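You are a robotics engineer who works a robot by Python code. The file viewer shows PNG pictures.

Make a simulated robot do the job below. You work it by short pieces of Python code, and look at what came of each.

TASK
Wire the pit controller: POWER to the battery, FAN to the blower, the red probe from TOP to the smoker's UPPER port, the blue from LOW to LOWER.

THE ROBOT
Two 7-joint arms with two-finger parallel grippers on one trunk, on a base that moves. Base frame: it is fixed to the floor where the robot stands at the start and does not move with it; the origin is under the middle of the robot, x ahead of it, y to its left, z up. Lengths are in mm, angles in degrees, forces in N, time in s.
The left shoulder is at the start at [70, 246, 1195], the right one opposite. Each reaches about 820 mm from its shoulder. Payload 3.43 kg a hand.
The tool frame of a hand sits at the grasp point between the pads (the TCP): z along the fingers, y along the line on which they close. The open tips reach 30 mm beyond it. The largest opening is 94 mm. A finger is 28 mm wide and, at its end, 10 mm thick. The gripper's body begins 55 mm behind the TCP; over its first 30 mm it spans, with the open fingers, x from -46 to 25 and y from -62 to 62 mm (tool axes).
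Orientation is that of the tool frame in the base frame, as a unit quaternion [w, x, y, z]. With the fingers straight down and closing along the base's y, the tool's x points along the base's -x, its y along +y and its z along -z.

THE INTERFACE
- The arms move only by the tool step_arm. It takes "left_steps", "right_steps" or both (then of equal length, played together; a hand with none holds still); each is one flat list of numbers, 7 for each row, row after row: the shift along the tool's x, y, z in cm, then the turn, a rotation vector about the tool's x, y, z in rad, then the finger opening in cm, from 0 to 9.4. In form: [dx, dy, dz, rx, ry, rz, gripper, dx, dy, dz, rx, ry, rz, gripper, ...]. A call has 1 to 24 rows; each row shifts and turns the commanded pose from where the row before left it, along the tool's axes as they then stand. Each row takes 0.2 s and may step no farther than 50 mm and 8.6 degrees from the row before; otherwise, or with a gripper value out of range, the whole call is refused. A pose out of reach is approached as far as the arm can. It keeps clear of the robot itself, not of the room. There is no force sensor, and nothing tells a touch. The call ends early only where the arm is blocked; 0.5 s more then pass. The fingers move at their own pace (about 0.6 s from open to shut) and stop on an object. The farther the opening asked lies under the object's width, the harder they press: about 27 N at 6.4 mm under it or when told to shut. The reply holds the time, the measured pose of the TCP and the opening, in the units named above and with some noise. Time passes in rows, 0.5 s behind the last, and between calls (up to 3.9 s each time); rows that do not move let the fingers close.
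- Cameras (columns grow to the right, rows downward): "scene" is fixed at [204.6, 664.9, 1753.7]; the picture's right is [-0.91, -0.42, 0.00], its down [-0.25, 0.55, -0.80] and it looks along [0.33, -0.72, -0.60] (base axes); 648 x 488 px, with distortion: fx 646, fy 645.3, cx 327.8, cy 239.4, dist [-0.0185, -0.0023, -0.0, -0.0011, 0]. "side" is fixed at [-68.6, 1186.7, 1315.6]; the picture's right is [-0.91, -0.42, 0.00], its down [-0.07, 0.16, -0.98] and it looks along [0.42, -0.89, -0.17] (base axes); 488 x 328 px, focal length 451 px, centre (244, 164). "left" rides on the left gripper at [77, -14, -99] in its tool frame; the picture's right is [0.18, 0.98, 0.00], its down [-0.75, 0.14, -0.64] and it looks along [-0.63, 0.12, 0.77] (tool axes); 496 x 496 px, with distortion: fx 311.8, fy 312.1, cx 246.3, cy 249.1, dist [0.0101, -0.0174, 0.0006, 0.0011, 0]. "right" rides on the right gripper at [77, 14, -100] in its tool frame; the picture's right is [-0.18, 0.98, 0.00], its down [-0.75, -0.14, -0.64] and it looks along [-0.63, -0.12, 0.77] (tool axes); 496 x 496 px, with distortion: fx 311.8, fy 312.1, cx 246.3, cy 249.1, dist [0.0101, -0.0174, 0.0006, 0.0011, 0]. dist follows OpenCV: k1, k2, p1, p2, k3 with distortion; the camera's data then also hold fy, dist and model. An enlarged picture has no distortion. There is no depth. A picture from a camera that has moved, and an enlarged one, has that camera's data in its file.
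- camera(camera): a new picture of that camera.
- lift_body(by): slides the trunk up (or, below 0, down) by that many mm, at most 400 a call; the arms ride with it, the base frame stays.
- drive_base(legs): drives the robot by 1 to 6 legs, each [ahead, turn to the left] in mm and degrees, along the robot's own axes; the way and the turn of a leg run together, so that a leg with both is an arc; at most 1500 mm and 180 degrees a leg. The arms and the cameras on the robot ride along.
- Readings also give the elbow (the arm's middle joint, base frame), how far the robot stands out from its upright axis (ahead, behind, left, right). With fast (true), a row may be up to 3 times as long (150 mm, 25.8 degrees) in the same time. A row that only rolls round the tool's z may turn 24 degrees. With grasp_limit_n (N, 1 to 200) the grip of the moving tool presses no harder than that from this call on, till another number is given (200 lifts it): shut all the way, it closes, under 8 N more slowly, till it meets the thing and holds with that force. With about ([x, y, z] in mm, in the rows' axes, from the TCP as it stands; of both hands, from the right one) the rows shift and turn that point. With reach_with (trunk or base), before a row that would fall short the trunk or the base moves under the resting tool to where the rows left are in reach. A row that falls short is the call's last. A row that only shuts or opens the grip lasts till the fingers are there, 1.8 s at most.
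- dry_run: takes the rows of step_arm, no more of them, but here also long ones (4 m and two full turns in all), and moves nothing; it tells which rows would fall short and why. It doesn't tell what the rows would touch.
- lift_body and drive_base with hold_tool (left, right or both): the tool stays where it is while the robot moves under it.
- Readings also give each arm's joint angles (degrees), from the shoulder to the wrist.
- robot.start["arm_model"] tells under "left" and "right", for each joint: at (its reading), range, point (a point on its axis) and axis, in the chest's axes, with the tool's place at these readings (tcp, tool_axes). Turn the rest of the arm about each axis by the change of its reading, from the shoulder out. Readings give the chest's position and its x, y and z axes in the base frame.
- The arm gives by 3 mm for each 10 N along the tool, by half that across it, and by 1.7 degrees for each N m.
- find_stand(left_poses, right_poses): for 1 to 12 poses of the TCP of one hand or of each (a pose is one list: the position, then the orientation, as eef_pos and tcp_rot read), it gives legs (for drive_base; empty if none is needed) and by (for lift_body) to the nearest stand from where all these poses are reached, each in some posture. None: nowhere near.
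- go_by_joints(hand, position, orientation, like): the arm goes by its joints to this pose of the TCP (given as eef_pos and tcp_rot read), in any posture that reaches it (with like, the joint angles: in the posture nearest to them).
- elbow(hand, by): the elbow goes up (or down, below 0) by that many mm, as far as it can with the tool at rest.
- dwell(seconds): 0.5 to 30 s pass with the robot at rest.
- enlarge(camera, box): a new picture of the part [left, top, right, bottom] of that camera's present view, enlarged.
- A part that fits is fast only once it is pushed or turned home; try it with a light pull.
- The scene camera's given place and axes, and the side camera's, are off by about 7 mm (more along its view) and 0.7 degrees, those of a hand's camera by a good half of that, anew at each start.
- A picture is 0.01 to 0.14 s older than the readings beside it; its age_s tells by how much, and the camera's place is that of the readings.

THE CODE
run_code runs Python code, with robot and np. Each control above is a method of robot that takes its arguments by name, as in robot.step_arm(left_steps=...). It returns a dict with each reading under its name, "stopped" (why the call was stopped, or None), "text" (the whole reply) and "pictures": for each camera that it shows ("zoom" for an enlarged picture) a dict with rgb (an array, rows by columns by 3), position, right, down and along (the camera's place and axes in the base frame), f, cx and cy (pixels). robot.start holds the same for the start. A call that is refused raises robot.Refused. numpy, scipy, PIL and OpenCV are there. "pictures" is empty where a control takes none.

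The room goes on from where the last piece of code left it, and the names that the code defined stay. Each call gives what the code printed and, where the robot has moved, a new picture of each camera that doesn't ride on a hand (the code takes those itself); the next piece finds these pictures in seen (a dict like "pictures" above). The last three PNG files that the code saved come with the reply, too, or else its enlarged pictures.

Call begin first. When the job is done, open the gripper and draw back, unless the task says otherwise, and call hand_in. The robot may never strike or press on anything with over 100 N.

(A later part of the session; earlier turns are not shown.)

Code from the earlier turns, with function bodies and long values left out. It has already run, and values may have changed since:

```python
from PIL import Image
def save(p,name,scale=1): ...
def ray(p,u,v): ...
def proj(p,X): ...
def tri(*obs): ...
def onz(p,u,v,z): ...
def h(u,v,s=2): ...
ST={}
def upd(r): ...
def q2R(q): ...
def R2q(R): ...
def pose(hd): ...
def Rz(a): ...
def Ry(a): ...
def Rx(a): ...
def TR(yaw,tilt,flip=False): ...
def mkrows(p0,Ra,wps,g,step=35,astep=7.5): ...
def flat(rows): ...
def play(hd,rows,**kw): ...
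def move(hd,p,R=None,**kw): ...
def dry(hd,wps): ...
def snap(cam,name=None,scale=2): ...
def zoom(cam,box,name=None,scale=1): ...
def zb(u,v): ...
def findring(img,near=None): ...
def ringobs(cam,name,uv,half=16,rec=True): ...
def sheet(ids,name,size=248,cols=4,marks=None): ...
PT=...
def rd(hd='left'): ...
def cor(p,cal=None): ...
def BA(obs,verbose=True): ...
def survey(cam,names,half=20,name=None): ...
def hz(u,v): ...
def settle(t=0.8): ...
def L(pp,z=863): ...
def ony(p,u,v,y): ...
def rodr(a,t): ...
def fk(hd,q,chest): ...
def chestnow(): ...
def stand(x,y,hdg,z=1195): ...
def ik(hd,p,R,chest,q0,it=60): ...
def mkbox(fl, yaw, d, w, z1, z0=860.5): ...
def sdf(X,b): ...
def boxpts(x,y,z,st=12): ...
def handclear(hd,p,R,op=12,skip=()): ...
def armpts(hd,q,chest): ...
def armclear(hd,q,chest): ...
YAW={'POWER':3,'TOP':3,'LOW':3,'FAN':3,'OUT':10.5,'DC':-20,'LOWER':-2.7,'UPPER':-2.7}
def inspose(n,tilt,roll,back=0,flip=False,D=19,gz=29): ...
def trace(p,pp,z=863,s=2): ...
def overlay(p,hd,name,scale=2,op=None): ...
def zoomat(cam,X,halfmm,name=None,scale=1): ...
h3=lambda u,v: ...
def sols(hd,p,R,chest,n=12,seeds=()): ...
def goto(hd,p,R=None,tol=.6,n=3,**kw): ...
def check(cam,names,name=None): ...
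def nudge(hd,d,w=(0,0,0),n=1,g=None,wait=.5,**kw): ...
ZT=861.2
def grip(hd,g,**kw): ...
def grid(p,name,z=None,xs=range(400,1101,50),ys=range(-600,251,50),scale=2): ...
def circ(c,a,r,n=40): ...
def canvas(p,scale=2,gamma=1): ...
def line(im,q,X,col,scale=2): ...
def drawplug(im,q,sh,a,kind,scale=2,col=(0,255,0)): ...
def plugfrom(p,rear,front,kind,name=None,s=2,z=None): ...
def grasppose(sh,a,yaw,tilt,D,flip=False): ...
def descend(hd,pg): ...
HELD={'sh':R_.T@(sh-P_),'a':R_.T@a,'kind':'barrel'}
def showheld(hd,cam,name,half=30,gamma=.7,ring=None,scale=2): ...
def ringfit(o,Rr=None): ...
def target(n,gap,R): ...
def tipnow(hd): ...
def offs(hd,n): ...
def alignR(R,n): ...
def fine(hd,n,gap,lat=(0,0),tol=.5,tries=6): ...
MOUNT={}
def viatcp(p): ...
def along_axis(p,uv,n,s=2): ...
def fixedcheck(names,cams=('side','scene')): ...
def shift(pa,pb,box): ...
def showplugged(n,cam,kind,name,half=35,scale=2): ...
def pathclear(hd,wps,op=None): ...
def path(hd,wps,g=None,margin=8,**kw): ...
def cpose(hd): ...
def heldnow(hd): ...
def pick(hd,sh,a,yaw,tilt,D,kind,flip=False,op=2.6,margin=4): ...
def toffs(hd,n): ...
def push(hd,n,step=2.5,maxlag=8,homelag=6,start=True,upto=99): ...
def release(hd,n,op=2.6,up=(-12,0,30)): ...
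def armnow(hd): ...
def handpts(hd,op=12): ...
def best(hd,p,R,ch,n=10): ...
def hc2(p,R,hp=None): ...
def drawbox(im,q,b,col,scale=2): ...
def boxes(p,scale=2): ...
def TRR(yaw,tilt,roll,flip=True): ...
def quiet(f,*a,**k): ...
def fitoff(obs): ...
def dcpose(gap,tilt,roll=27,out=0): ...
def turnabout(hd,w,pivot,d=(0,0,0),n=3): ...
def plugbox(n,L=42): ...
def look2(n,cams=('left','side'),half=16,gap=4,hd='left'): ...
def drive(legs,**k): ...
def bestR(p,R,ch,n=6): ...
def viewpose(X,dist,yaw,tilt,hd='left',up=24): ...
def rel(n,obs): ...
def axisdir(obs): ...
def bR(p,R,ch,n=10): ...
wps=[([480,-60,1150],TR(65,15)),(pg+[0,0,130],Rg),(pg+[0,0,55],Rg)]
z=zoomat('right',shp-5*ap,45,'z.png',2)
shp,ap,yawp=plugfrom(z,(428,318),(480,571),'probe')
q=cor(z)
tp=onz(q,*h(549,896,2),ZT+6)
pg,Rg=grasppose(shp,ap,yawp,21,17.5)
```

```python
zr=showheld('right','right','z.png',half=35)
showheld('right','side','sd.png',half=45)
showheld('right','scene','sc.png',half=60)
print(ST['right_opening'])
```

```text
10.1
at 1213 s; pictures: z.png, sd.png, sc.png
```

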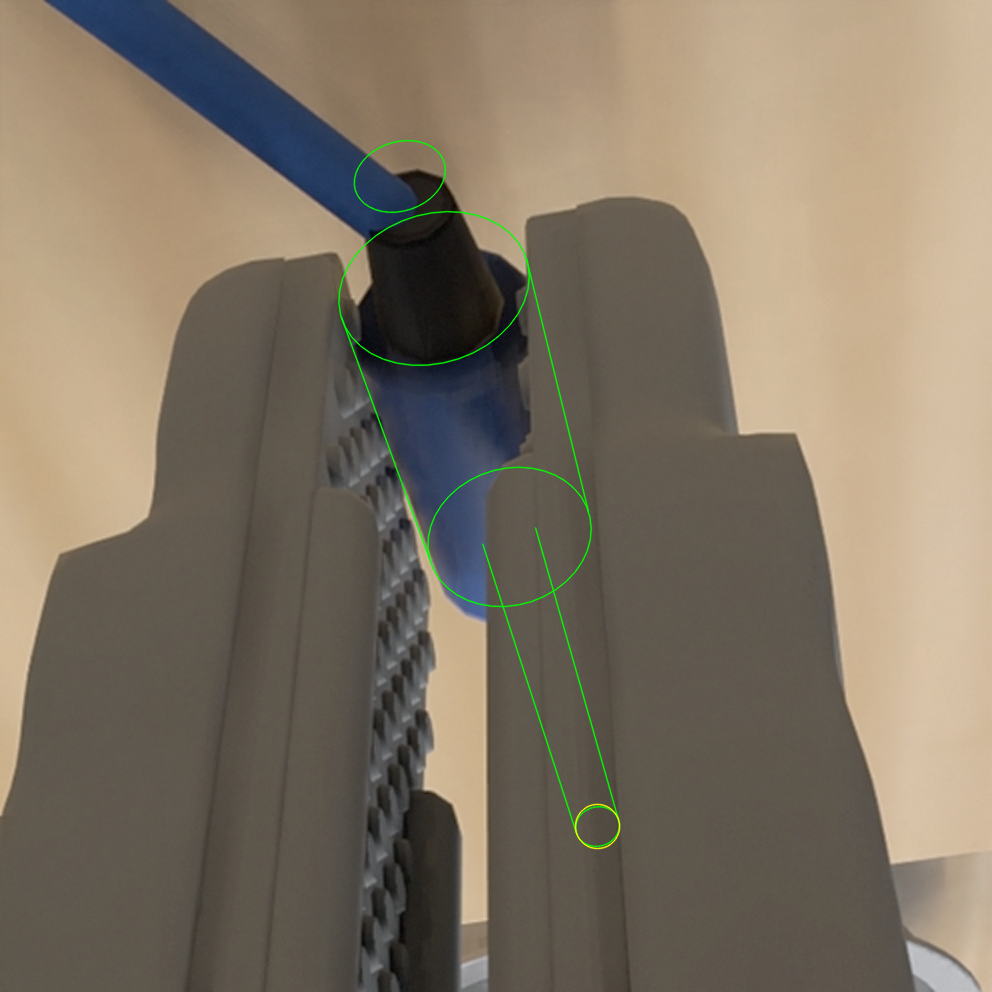

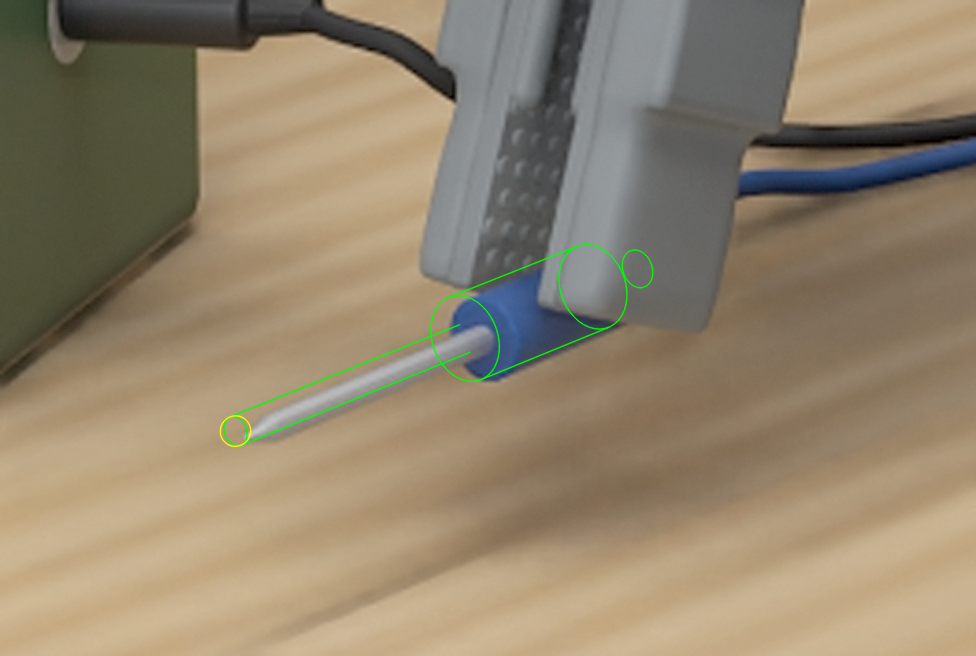

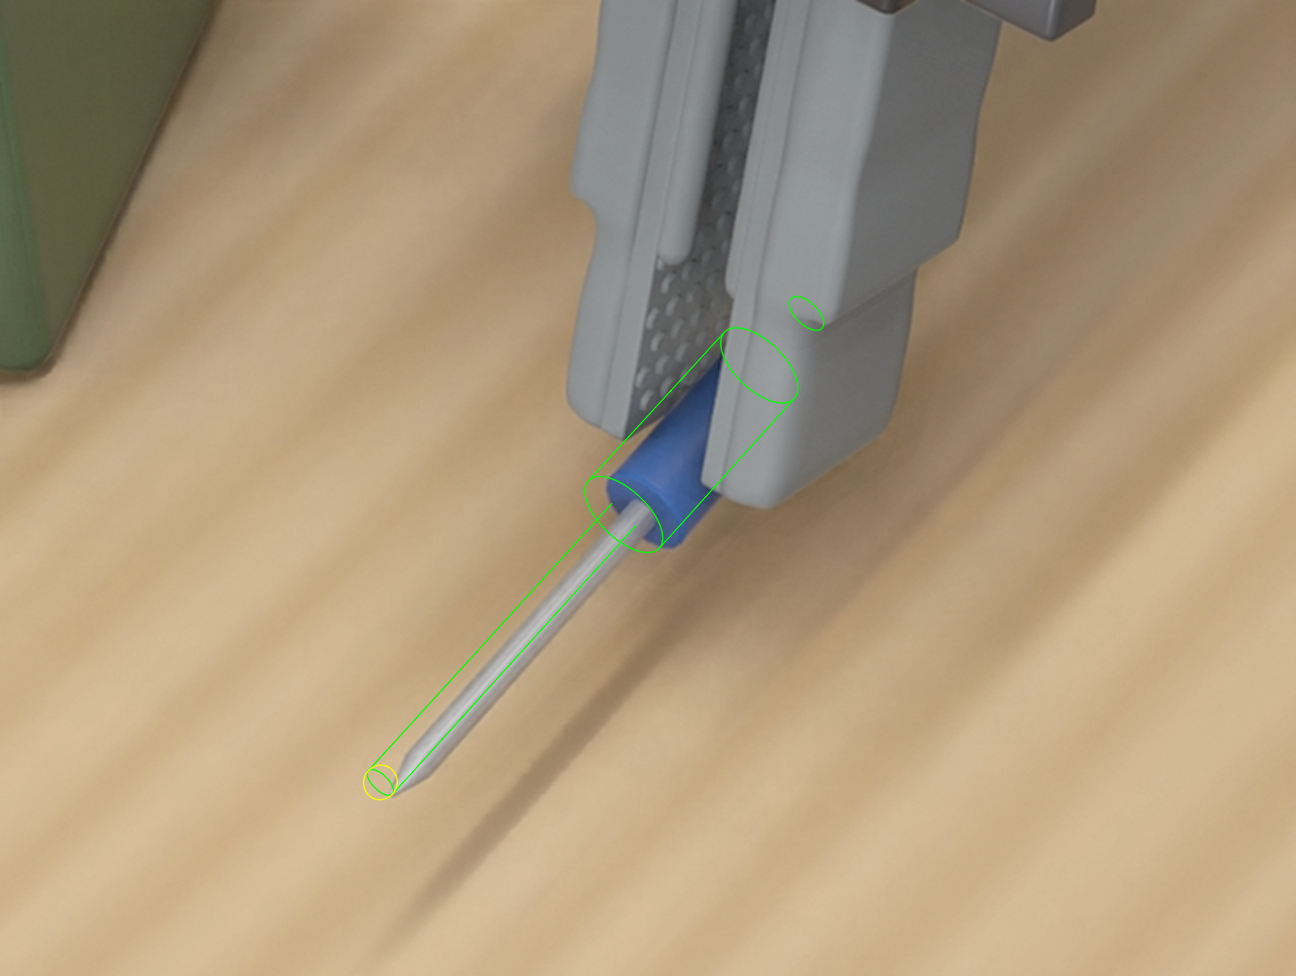

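```python
nudge('right',[0,0,-20],n=3); print(pose('right')[0],cpose('right')[0])
nudge('right',[0,0,-4.5],n=2); print(pose('right')[0],cpose('right')[0])
grip('right',1.8)
nudge('right',ap*2.2+[0,0,-1.2]); print(pose('right')[0],cpose('right')[0])
nudge('right',[0,0,-1.2]); print(pose('right')[0],cpose('right')[0])
z=zoomat('right',shp-10*ap,35,'z.png',2)
z2=zoomat('side',shp,45,'sd.png',2)
```

```text
[590.7  37.2 899. ] [588.41  37.62 899.51]
[590.4  39.1 894.2] [589.16  37.16 895.14]
opening 18.4 [590.5  39.2 894. ]
[591.9  39.  893.2] [589.34  39.79 894.41]
[591.8  39.  893.2] [589.31  39.79 894.35]
at 1219 s; pictures: scene, side, z.png, sd.png
```

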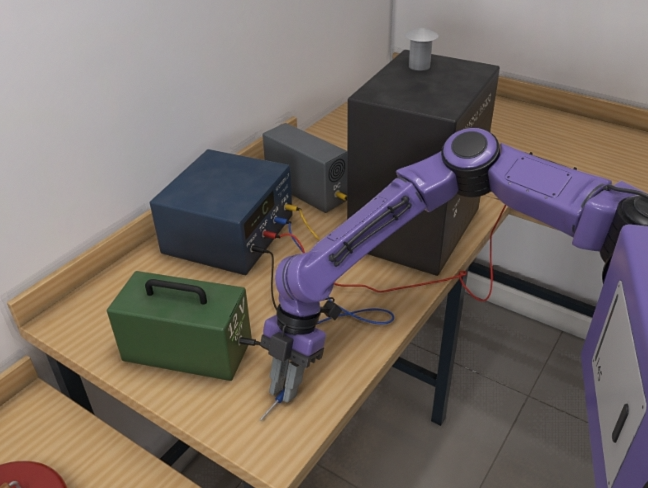

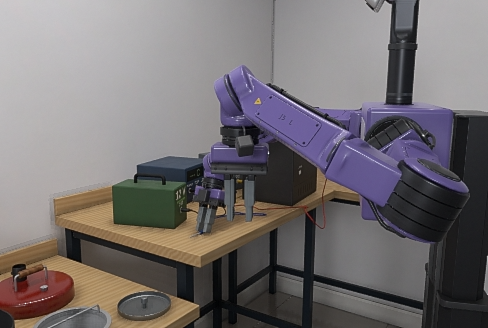

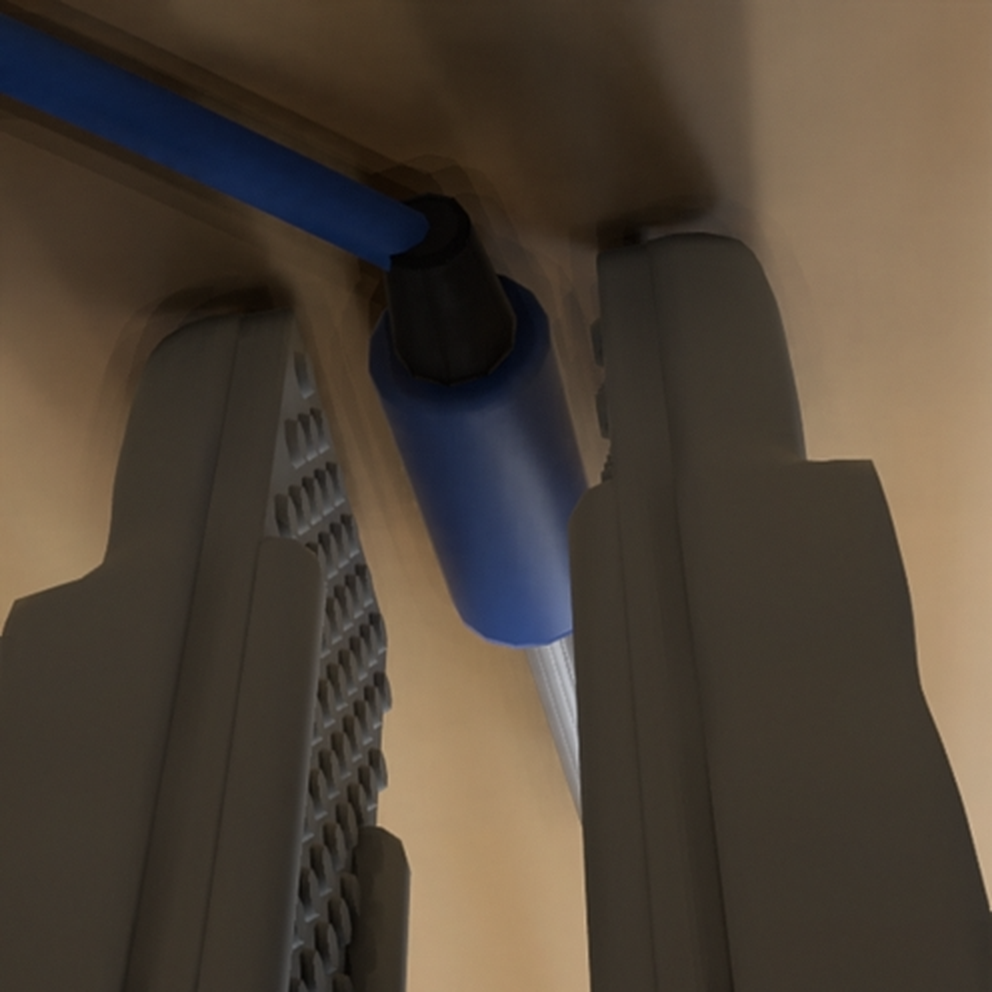

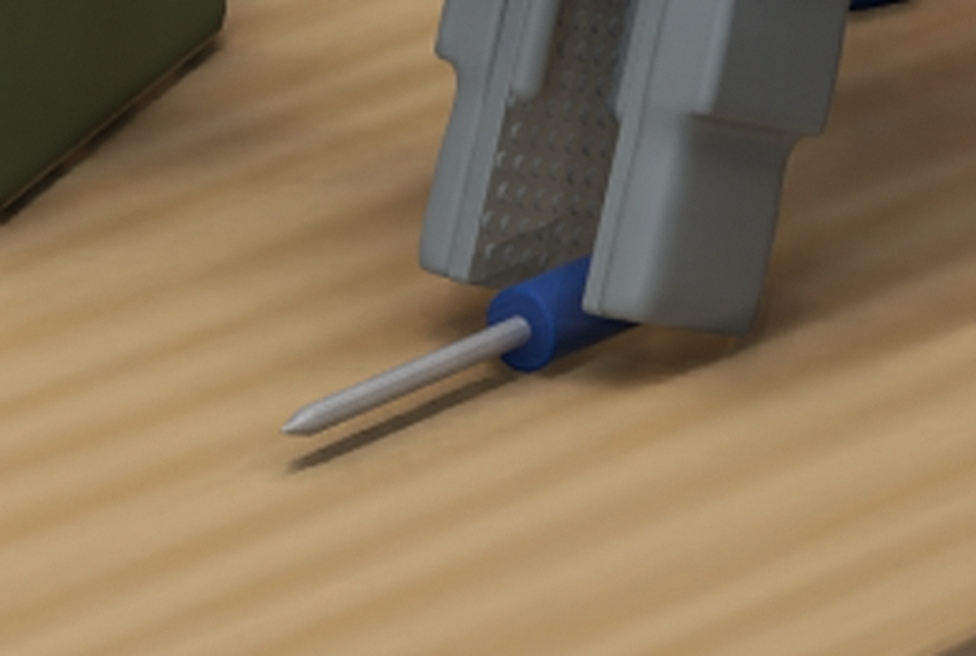

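```python
s2,a2,y2=plugfrom(z,(460,341),(532,582),'probe','a.png')
P_,R_=cpose('right'); print('sh tool',R_.T@(s2-P_),'along',(s2-P_)@a2,'corner',(R_@[-13.5,0,30])@a2)
nudge('right',[0,0,.6])
grip('right',0)
P_,R_=cpose('right'); HELD.update({'sh':R_.T@(s2-P_),'a':R_.T@a2,'kind':'probe'}); HELD['sh'][1]=-4.1; HELD['a'][1]=0; print(HELD)
nudge('right',[0,0,27],n=3)
zr=showheld('right','right','z.png',half=35)
showheld('right','side','sd.png',half=45)
print(ST['right_opening'])
```

```text
shoulder [596.68  67.19 867.2 ] yaw 81.3 len 28.2
sh tool [-16.54  -3.22  35.47] along 28.19226904655391 corner 23.391579184662973
opening 10.6 [591.7  39.  893.2]
{'sh': array([-16.5 ,  -4.1 ,  35.42]), 'a': array([-0.93,  0.  ,  0.36]), 'kind': 'probe'}
10.5
at 1222 s; pictures: scene, side, a.png, z.png, sd.png
```

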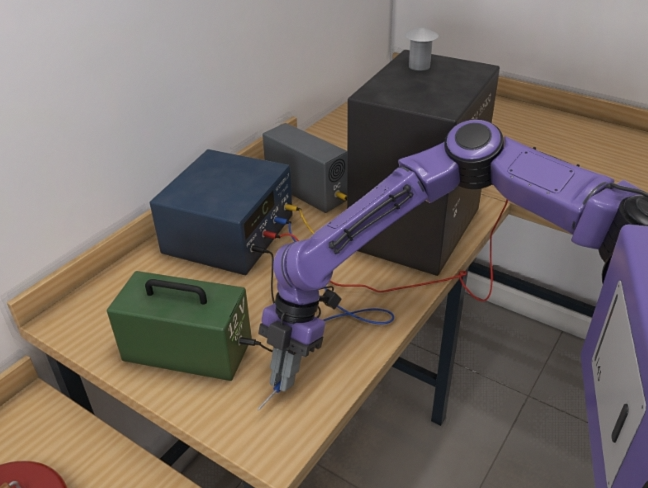

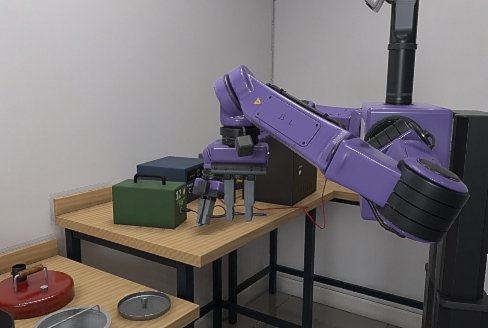

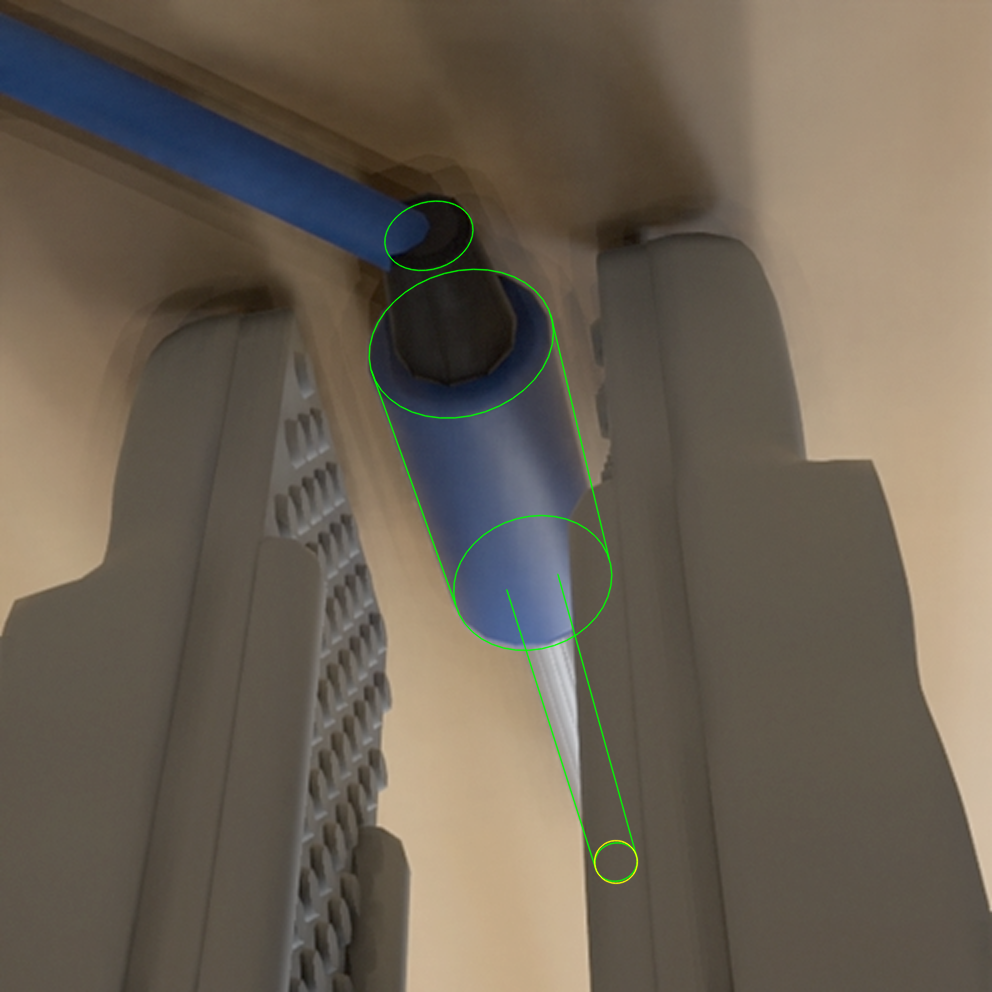

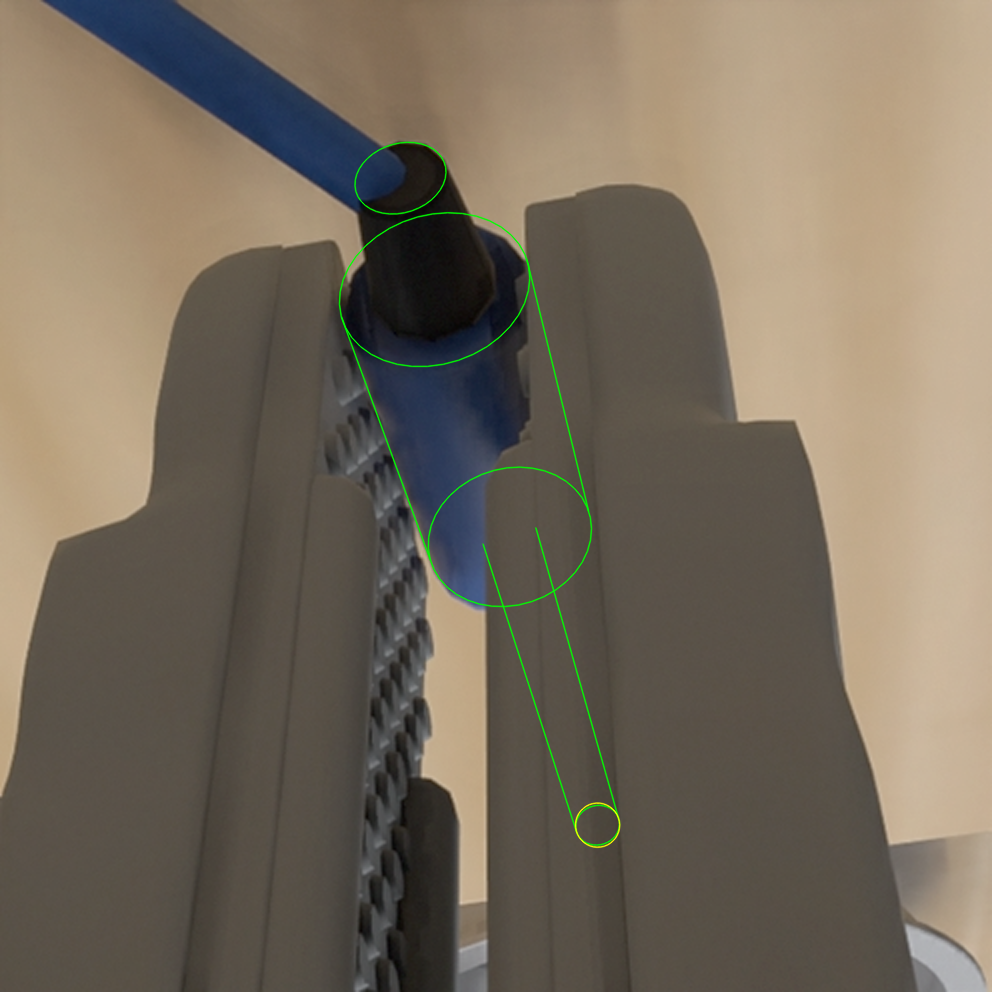

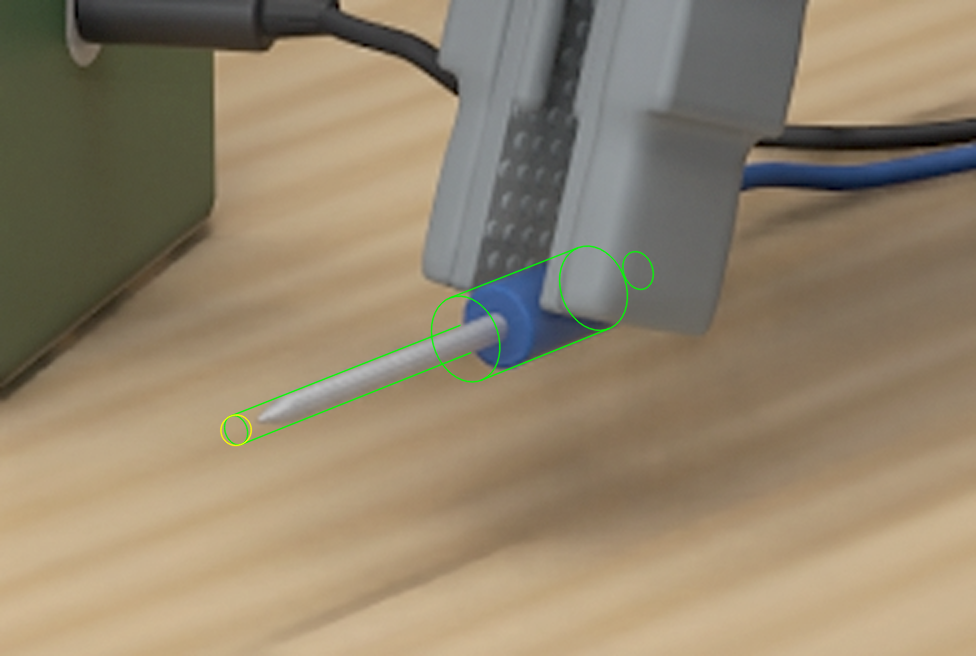

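```python
HELD_B={k:(v.copy() if hasattr(v,'copy') else v) for k,v in HELD.items()}
path('right',[([540,20,960],TR(70,21)),([470,-50,1030],TR(45,21))],step=18,astep=5); settle(.5)
print(ST['right_joint angles'],armnow('right'),ST['right_opening'])
z2=zoomat('scene',[560,-180,880],230,'sc.png',2)
z=zoomat('side',[560,-180,930],230,'sd.png',2)
```

```text
right at [ 467.   -50.2 1031.1] err [-3.  -0.2  1.1] rot err [ 0.19 -0.37 -0.04] open 10.5
[129.2, 67.0, 52.6, 131.8, -70.4, -72.0, 49.7] (78.6, 'smoker') 10.5
at 1226 s; pictures: scene, side, sc.png, sd.png
```

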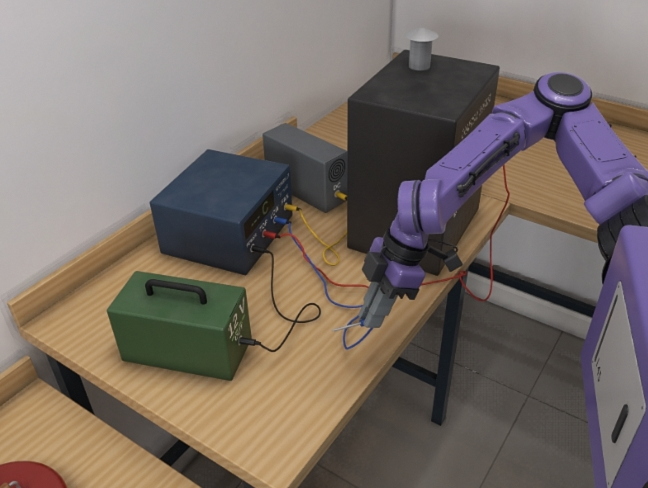

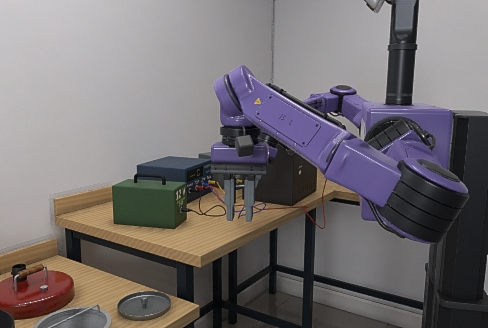

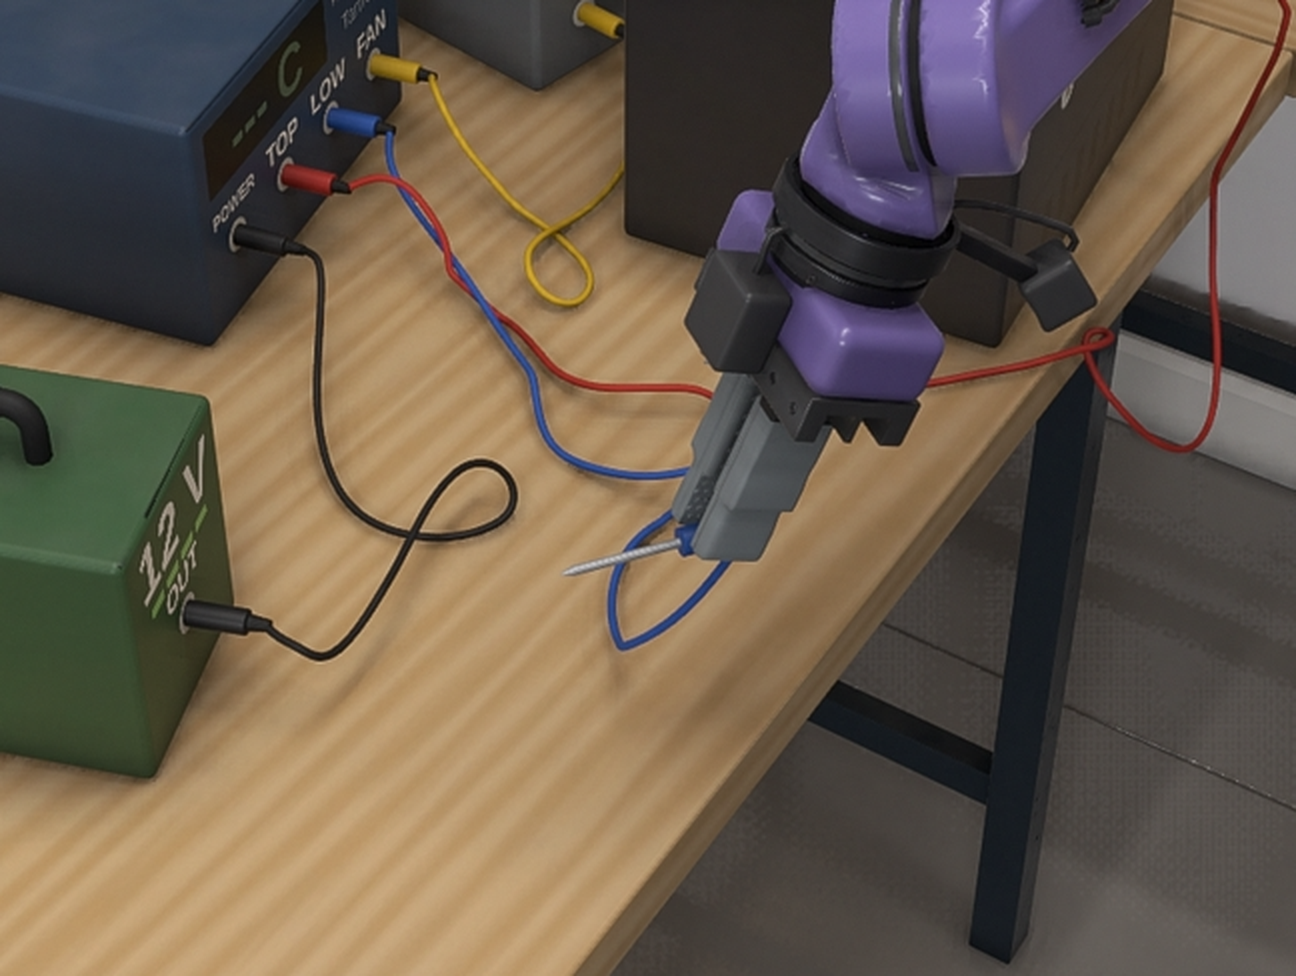

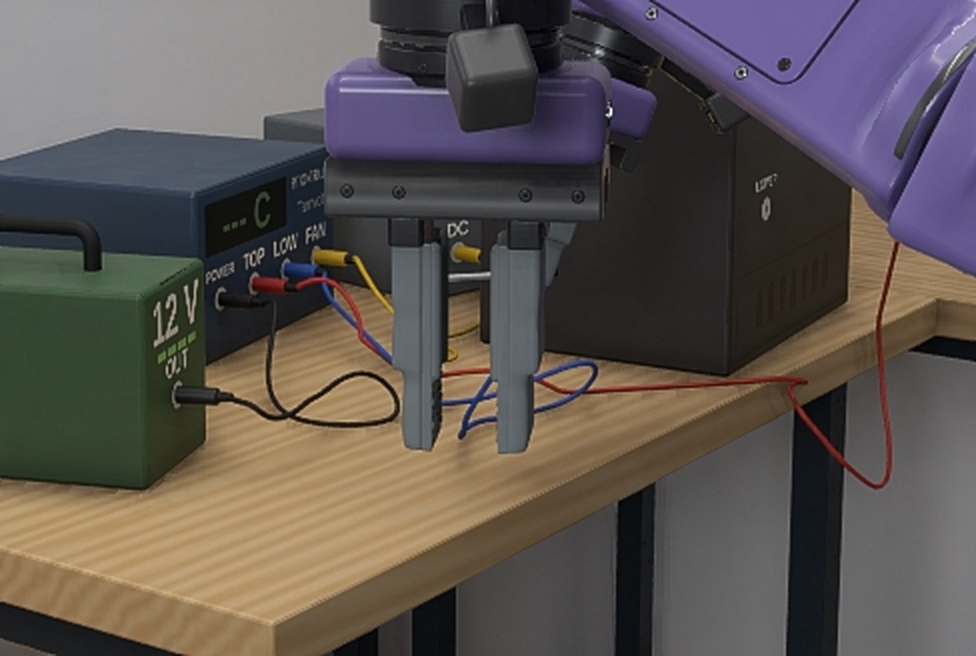

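```python
drive([[0,-41]],hold_tool='right')
print(pose('right')[0],ST['right_joint angles'],armnow('right'),ST['right_opening'])
z2=zoomat('scene',[520,-180,880],230,'sc.png',2)
z=zoomat('side',[520,-180,930],230,'sd.png',2)
```

```text
drive None [-5.3, 54.6, -29.5] [ 490.8  223.  1110. ]
[ 466.3  -54.3 1030.7] [107.8, 4.9, 74.6, 87.9, -55.5, -66.4, 23.8] (153.8, 'smoker') 10.5
at 1232 s; pictures: scene, side, sc.png, sd.png
```

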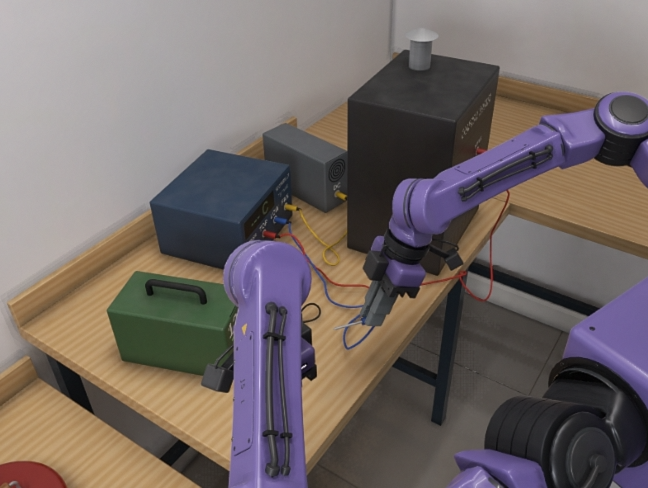

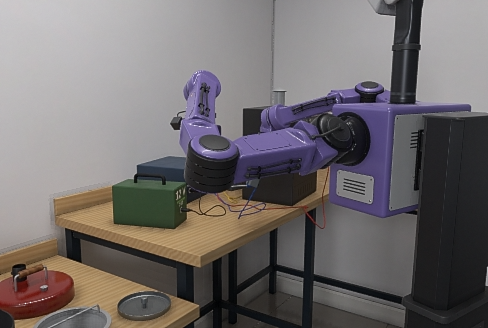

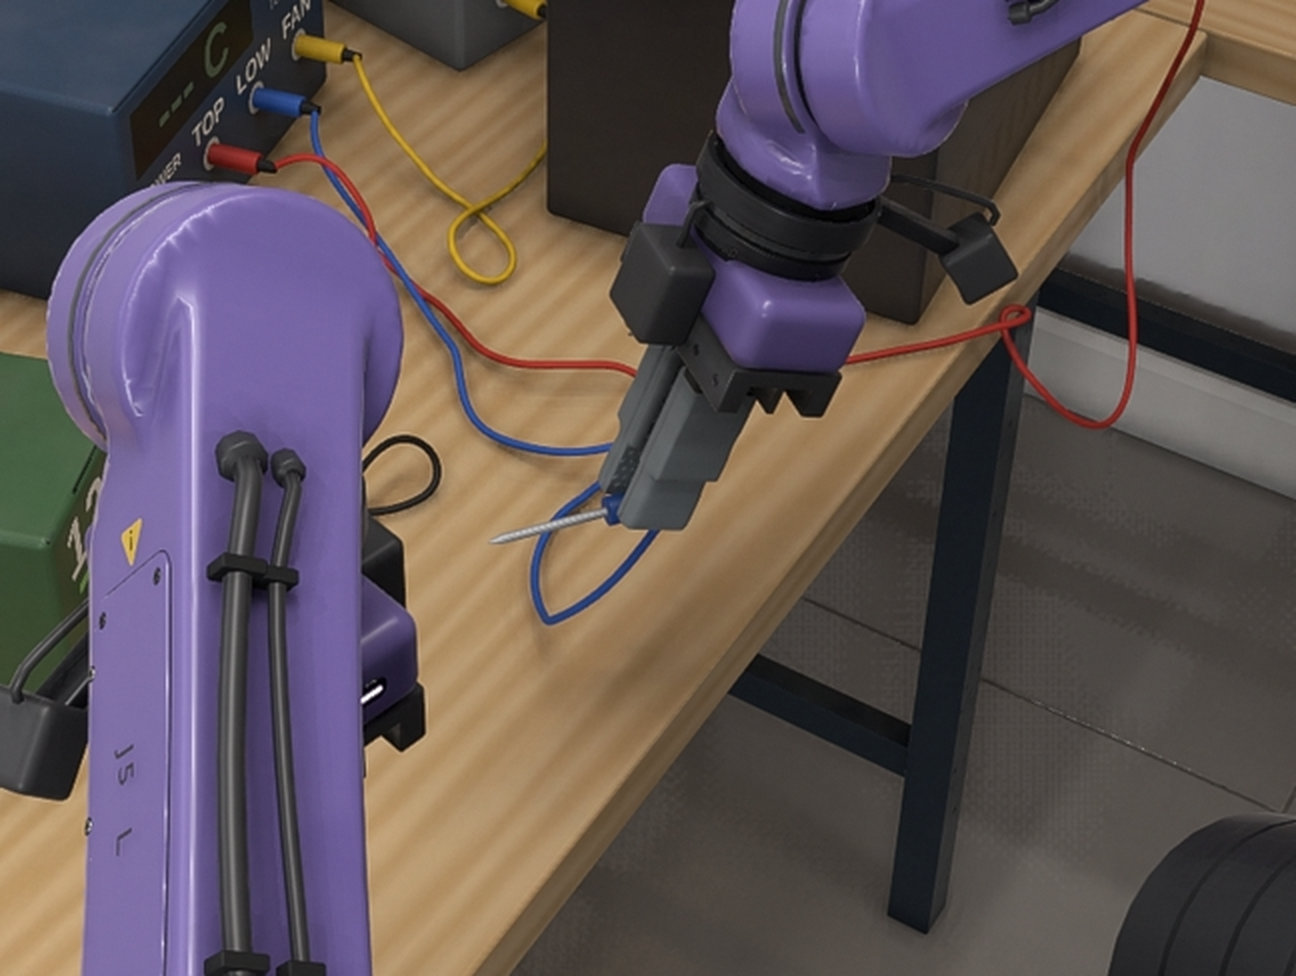

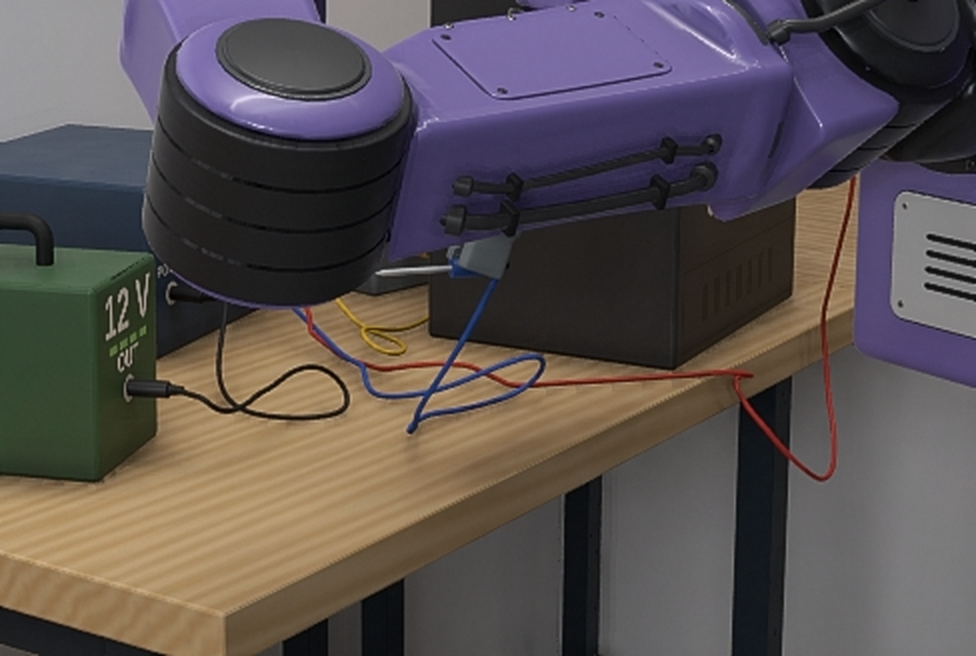

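```python
RLo=alignR(inspose('LOWER',21,0,D=17.5)[1],'LOWER'); ar=Rz(YAW['LOWER'])
t=target('LOWER',25,RLo); print(t)
wps=[([390,-170,1040],TR(20,21)),([325,-300,1030],TR(3,21)),(t+[-10,0,5],RLo)]
print(pathclear('right',wps)); dry('right',wps+[(target('LOWER',-53,RLo),RLo)])
path('right',wps[:2],step=18,astep=5); settle(.5)
print(ST['right_joint angles'],armnow('right'),ST['right_opening'])
z=zoomat('side',[480,-280,930],230,'sd.png',2)
z2=zoomat('scene',[520,-250,880],250,'sc.png',2)
```

```text
[ 336.31 -421.99 1008.02]
{'finger': (88.6, 'smoker'), 'body': (86.0, 'plugUPPER'), 'neck': (118.0, 'smoker'), 'cam': (192.6, 'plugUPPER'), 'wrist': (130.3, 'smoker')}
every row is in reach
right at [ 325.6 -298.4 1030.1] err [0.6 1.6 0.1] rot err [-0.05  0.02 -0.21] open 10.5
[129.1, 51.4, 52.1, 126.4, -69.9, -64.5, 55.9] (127.8, 'smoker') 10.5
at 1237 s; pictures: scene, side, sd.png, sc.png
```

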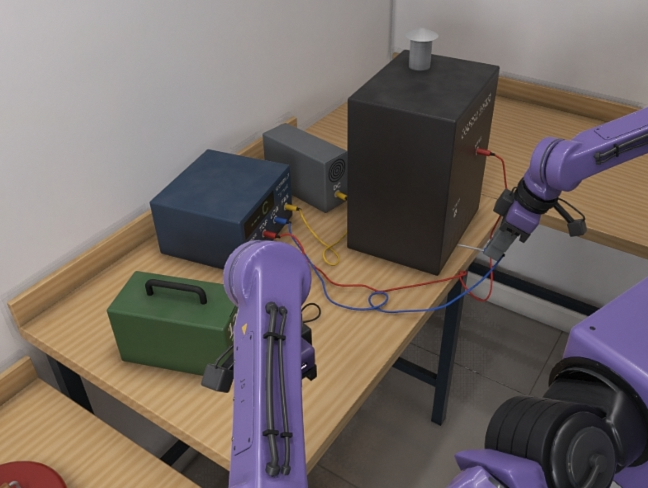

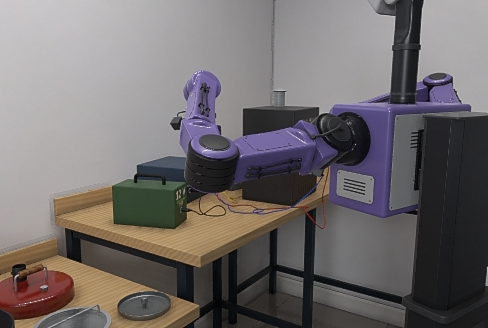

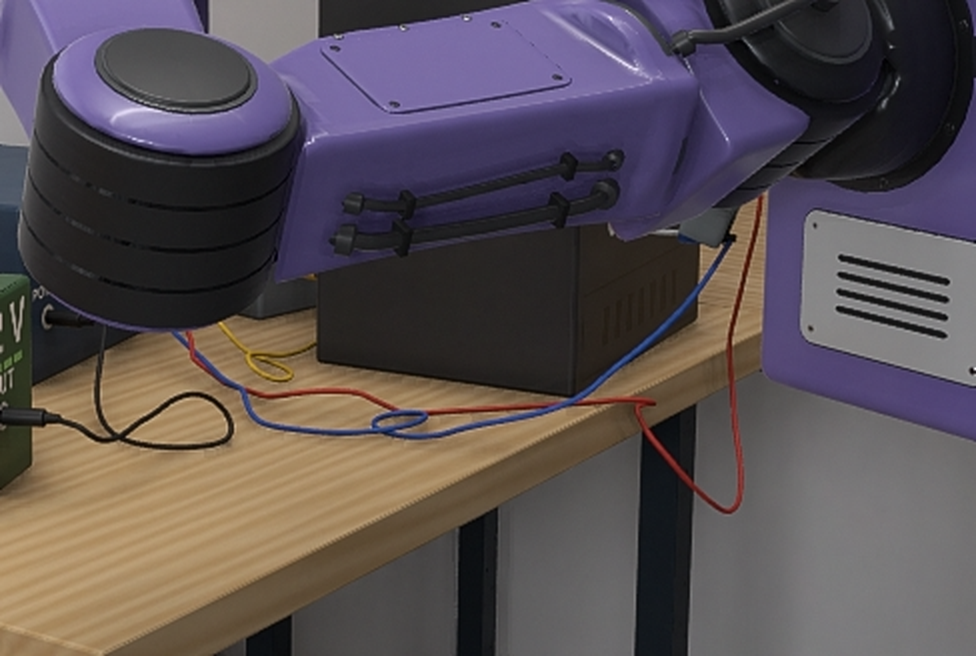

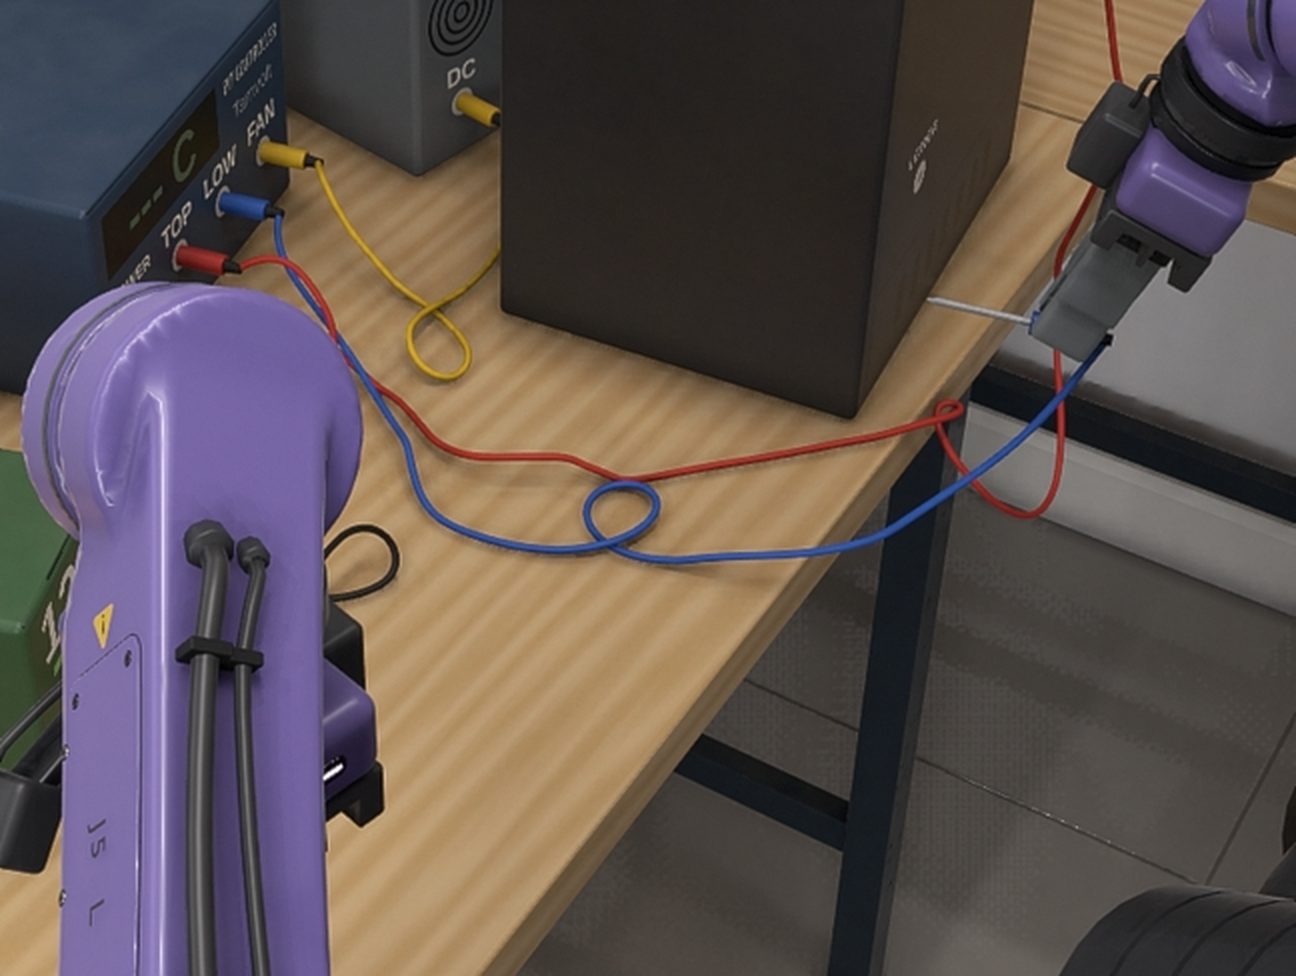

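```python
path('right',[([333,-360,1015],RLo)],step=14,astep=5)
goto('right',t,RLo,step=14,n=1)
print(ST['right_joint angles'],armnow('right'),ST['right_opening'],toffs('right','LOWER'),offs('right','LOWER'))
z2=zoomat('scene',[540,-300,880],250,'sc.png',2)
pv,Rv=viewpose(PT['LOWER'],310,-58,50,up=20)
wl=[([470,50,1110],TR(-90,5)),([400,-130,1090],TR(-65,28)),(pv,Rv)]
print(pose('left'),ST['left_joint angles'],pv,pv+Rv@MOUNT['left'][0],pathclear('left',wl)); dry('left',wl)
```

```text
right at [ 333.1 -360.  1016. ] err [0.1 0.  1. ] rot err [-0.04 -0.01 -0.02] open 10.5
right at [ 336.6 -422.8 1009.1] err [ 0.29 -0.81  1.08] rot [-0.04 -0.01 -0.02] open 10.5 q [126.  59.  48. 112. -68. -64.  39.]
[125.5, 59.3, 48.0, 112.4, -68.5, -63.6, 39.3] (109.3, 'smoker') 10.5 [-24.66  -0.84   1.1 ] [-25.13   1.4    1.14]
(array([ 491.1,  222.8, 1109.8]), array([[ 0.39,  0.92, -0.  ],
       [ 0.92, -0.39,  0.  ],
       [ 0.  , -0.  , -1.  ]])) [142.5, 98.0, 60.5, 127.5, -21.7, -146.6, 8.9] [ 348.1  -293.96 1084.  ] [ 269.   -195.68 1088.82] {'finger': (77.4, 'smoker'), 'body': (123.1, 'smoker'), 'neck': (170.9, 'smoker'), 'cam': (236.7, 'smoker'), 'wrist': (204.8, 'smoker')}
every row is in reach
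at 1242 s; pictures: scene, side, sc.png
```

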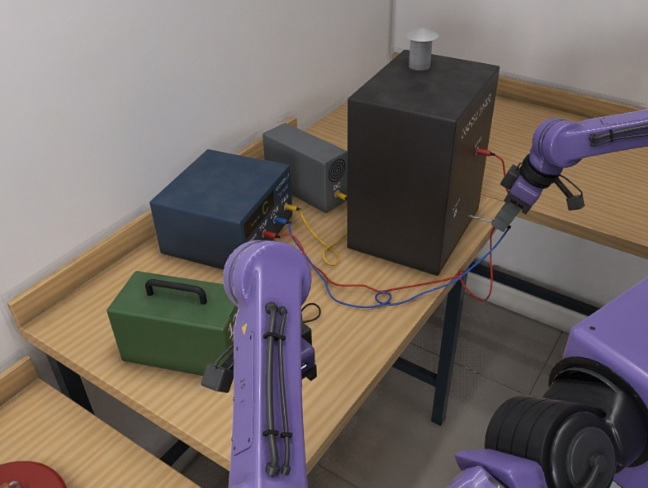

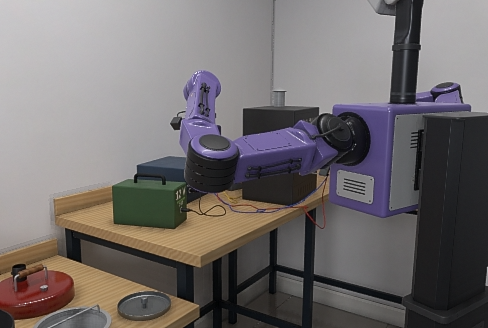

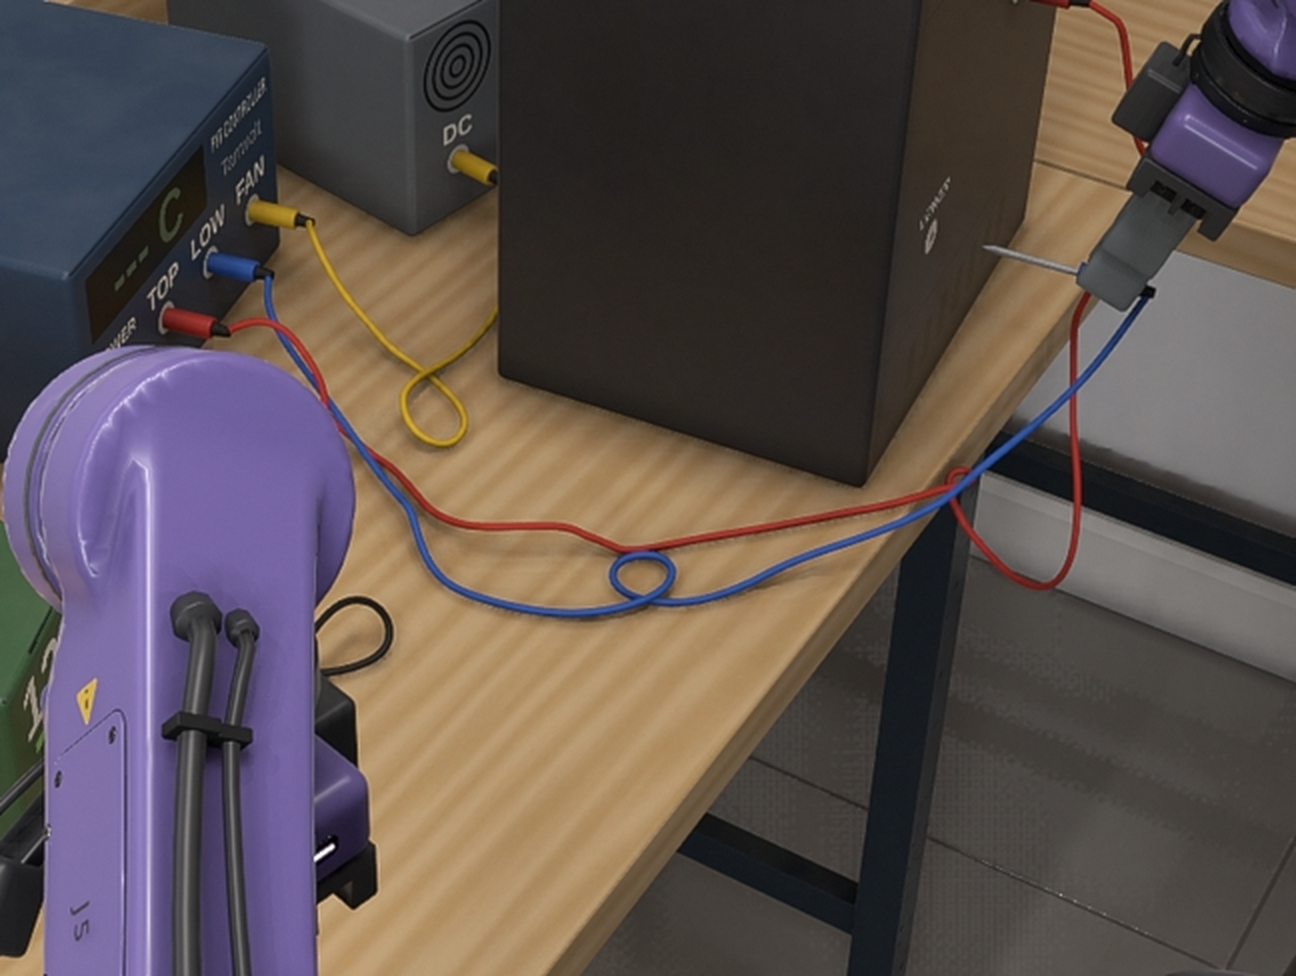

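```python
path('left',wl,step=28,astep=7); settle(.6)
print(ST['left_joint angles'],armnow('left'))
p=snap('left','left.png',2)
zA0=zoomat('left',PT['LOWER']-42*ar[:,0],55); im=canvas(zA0,2,.8); s_,a_=heldnow('right'); drawplug(im,cor(zA0),s_,a_,'probe',2); Image.fromarray(im).save('a.png')
```

```text
left at [ 347.6 -294.1 1082.6] err [-0.5  -0.14 -1.4 ] rot err [ 0.11 -0.26  0.02] open 21.8
[124.9, 4.8, 65.6, 109.0, -103.5, -59.2, 111.1] (192.6, 'smoker')
at 1247 s; pictures: scene, side, left.png, a.png
```

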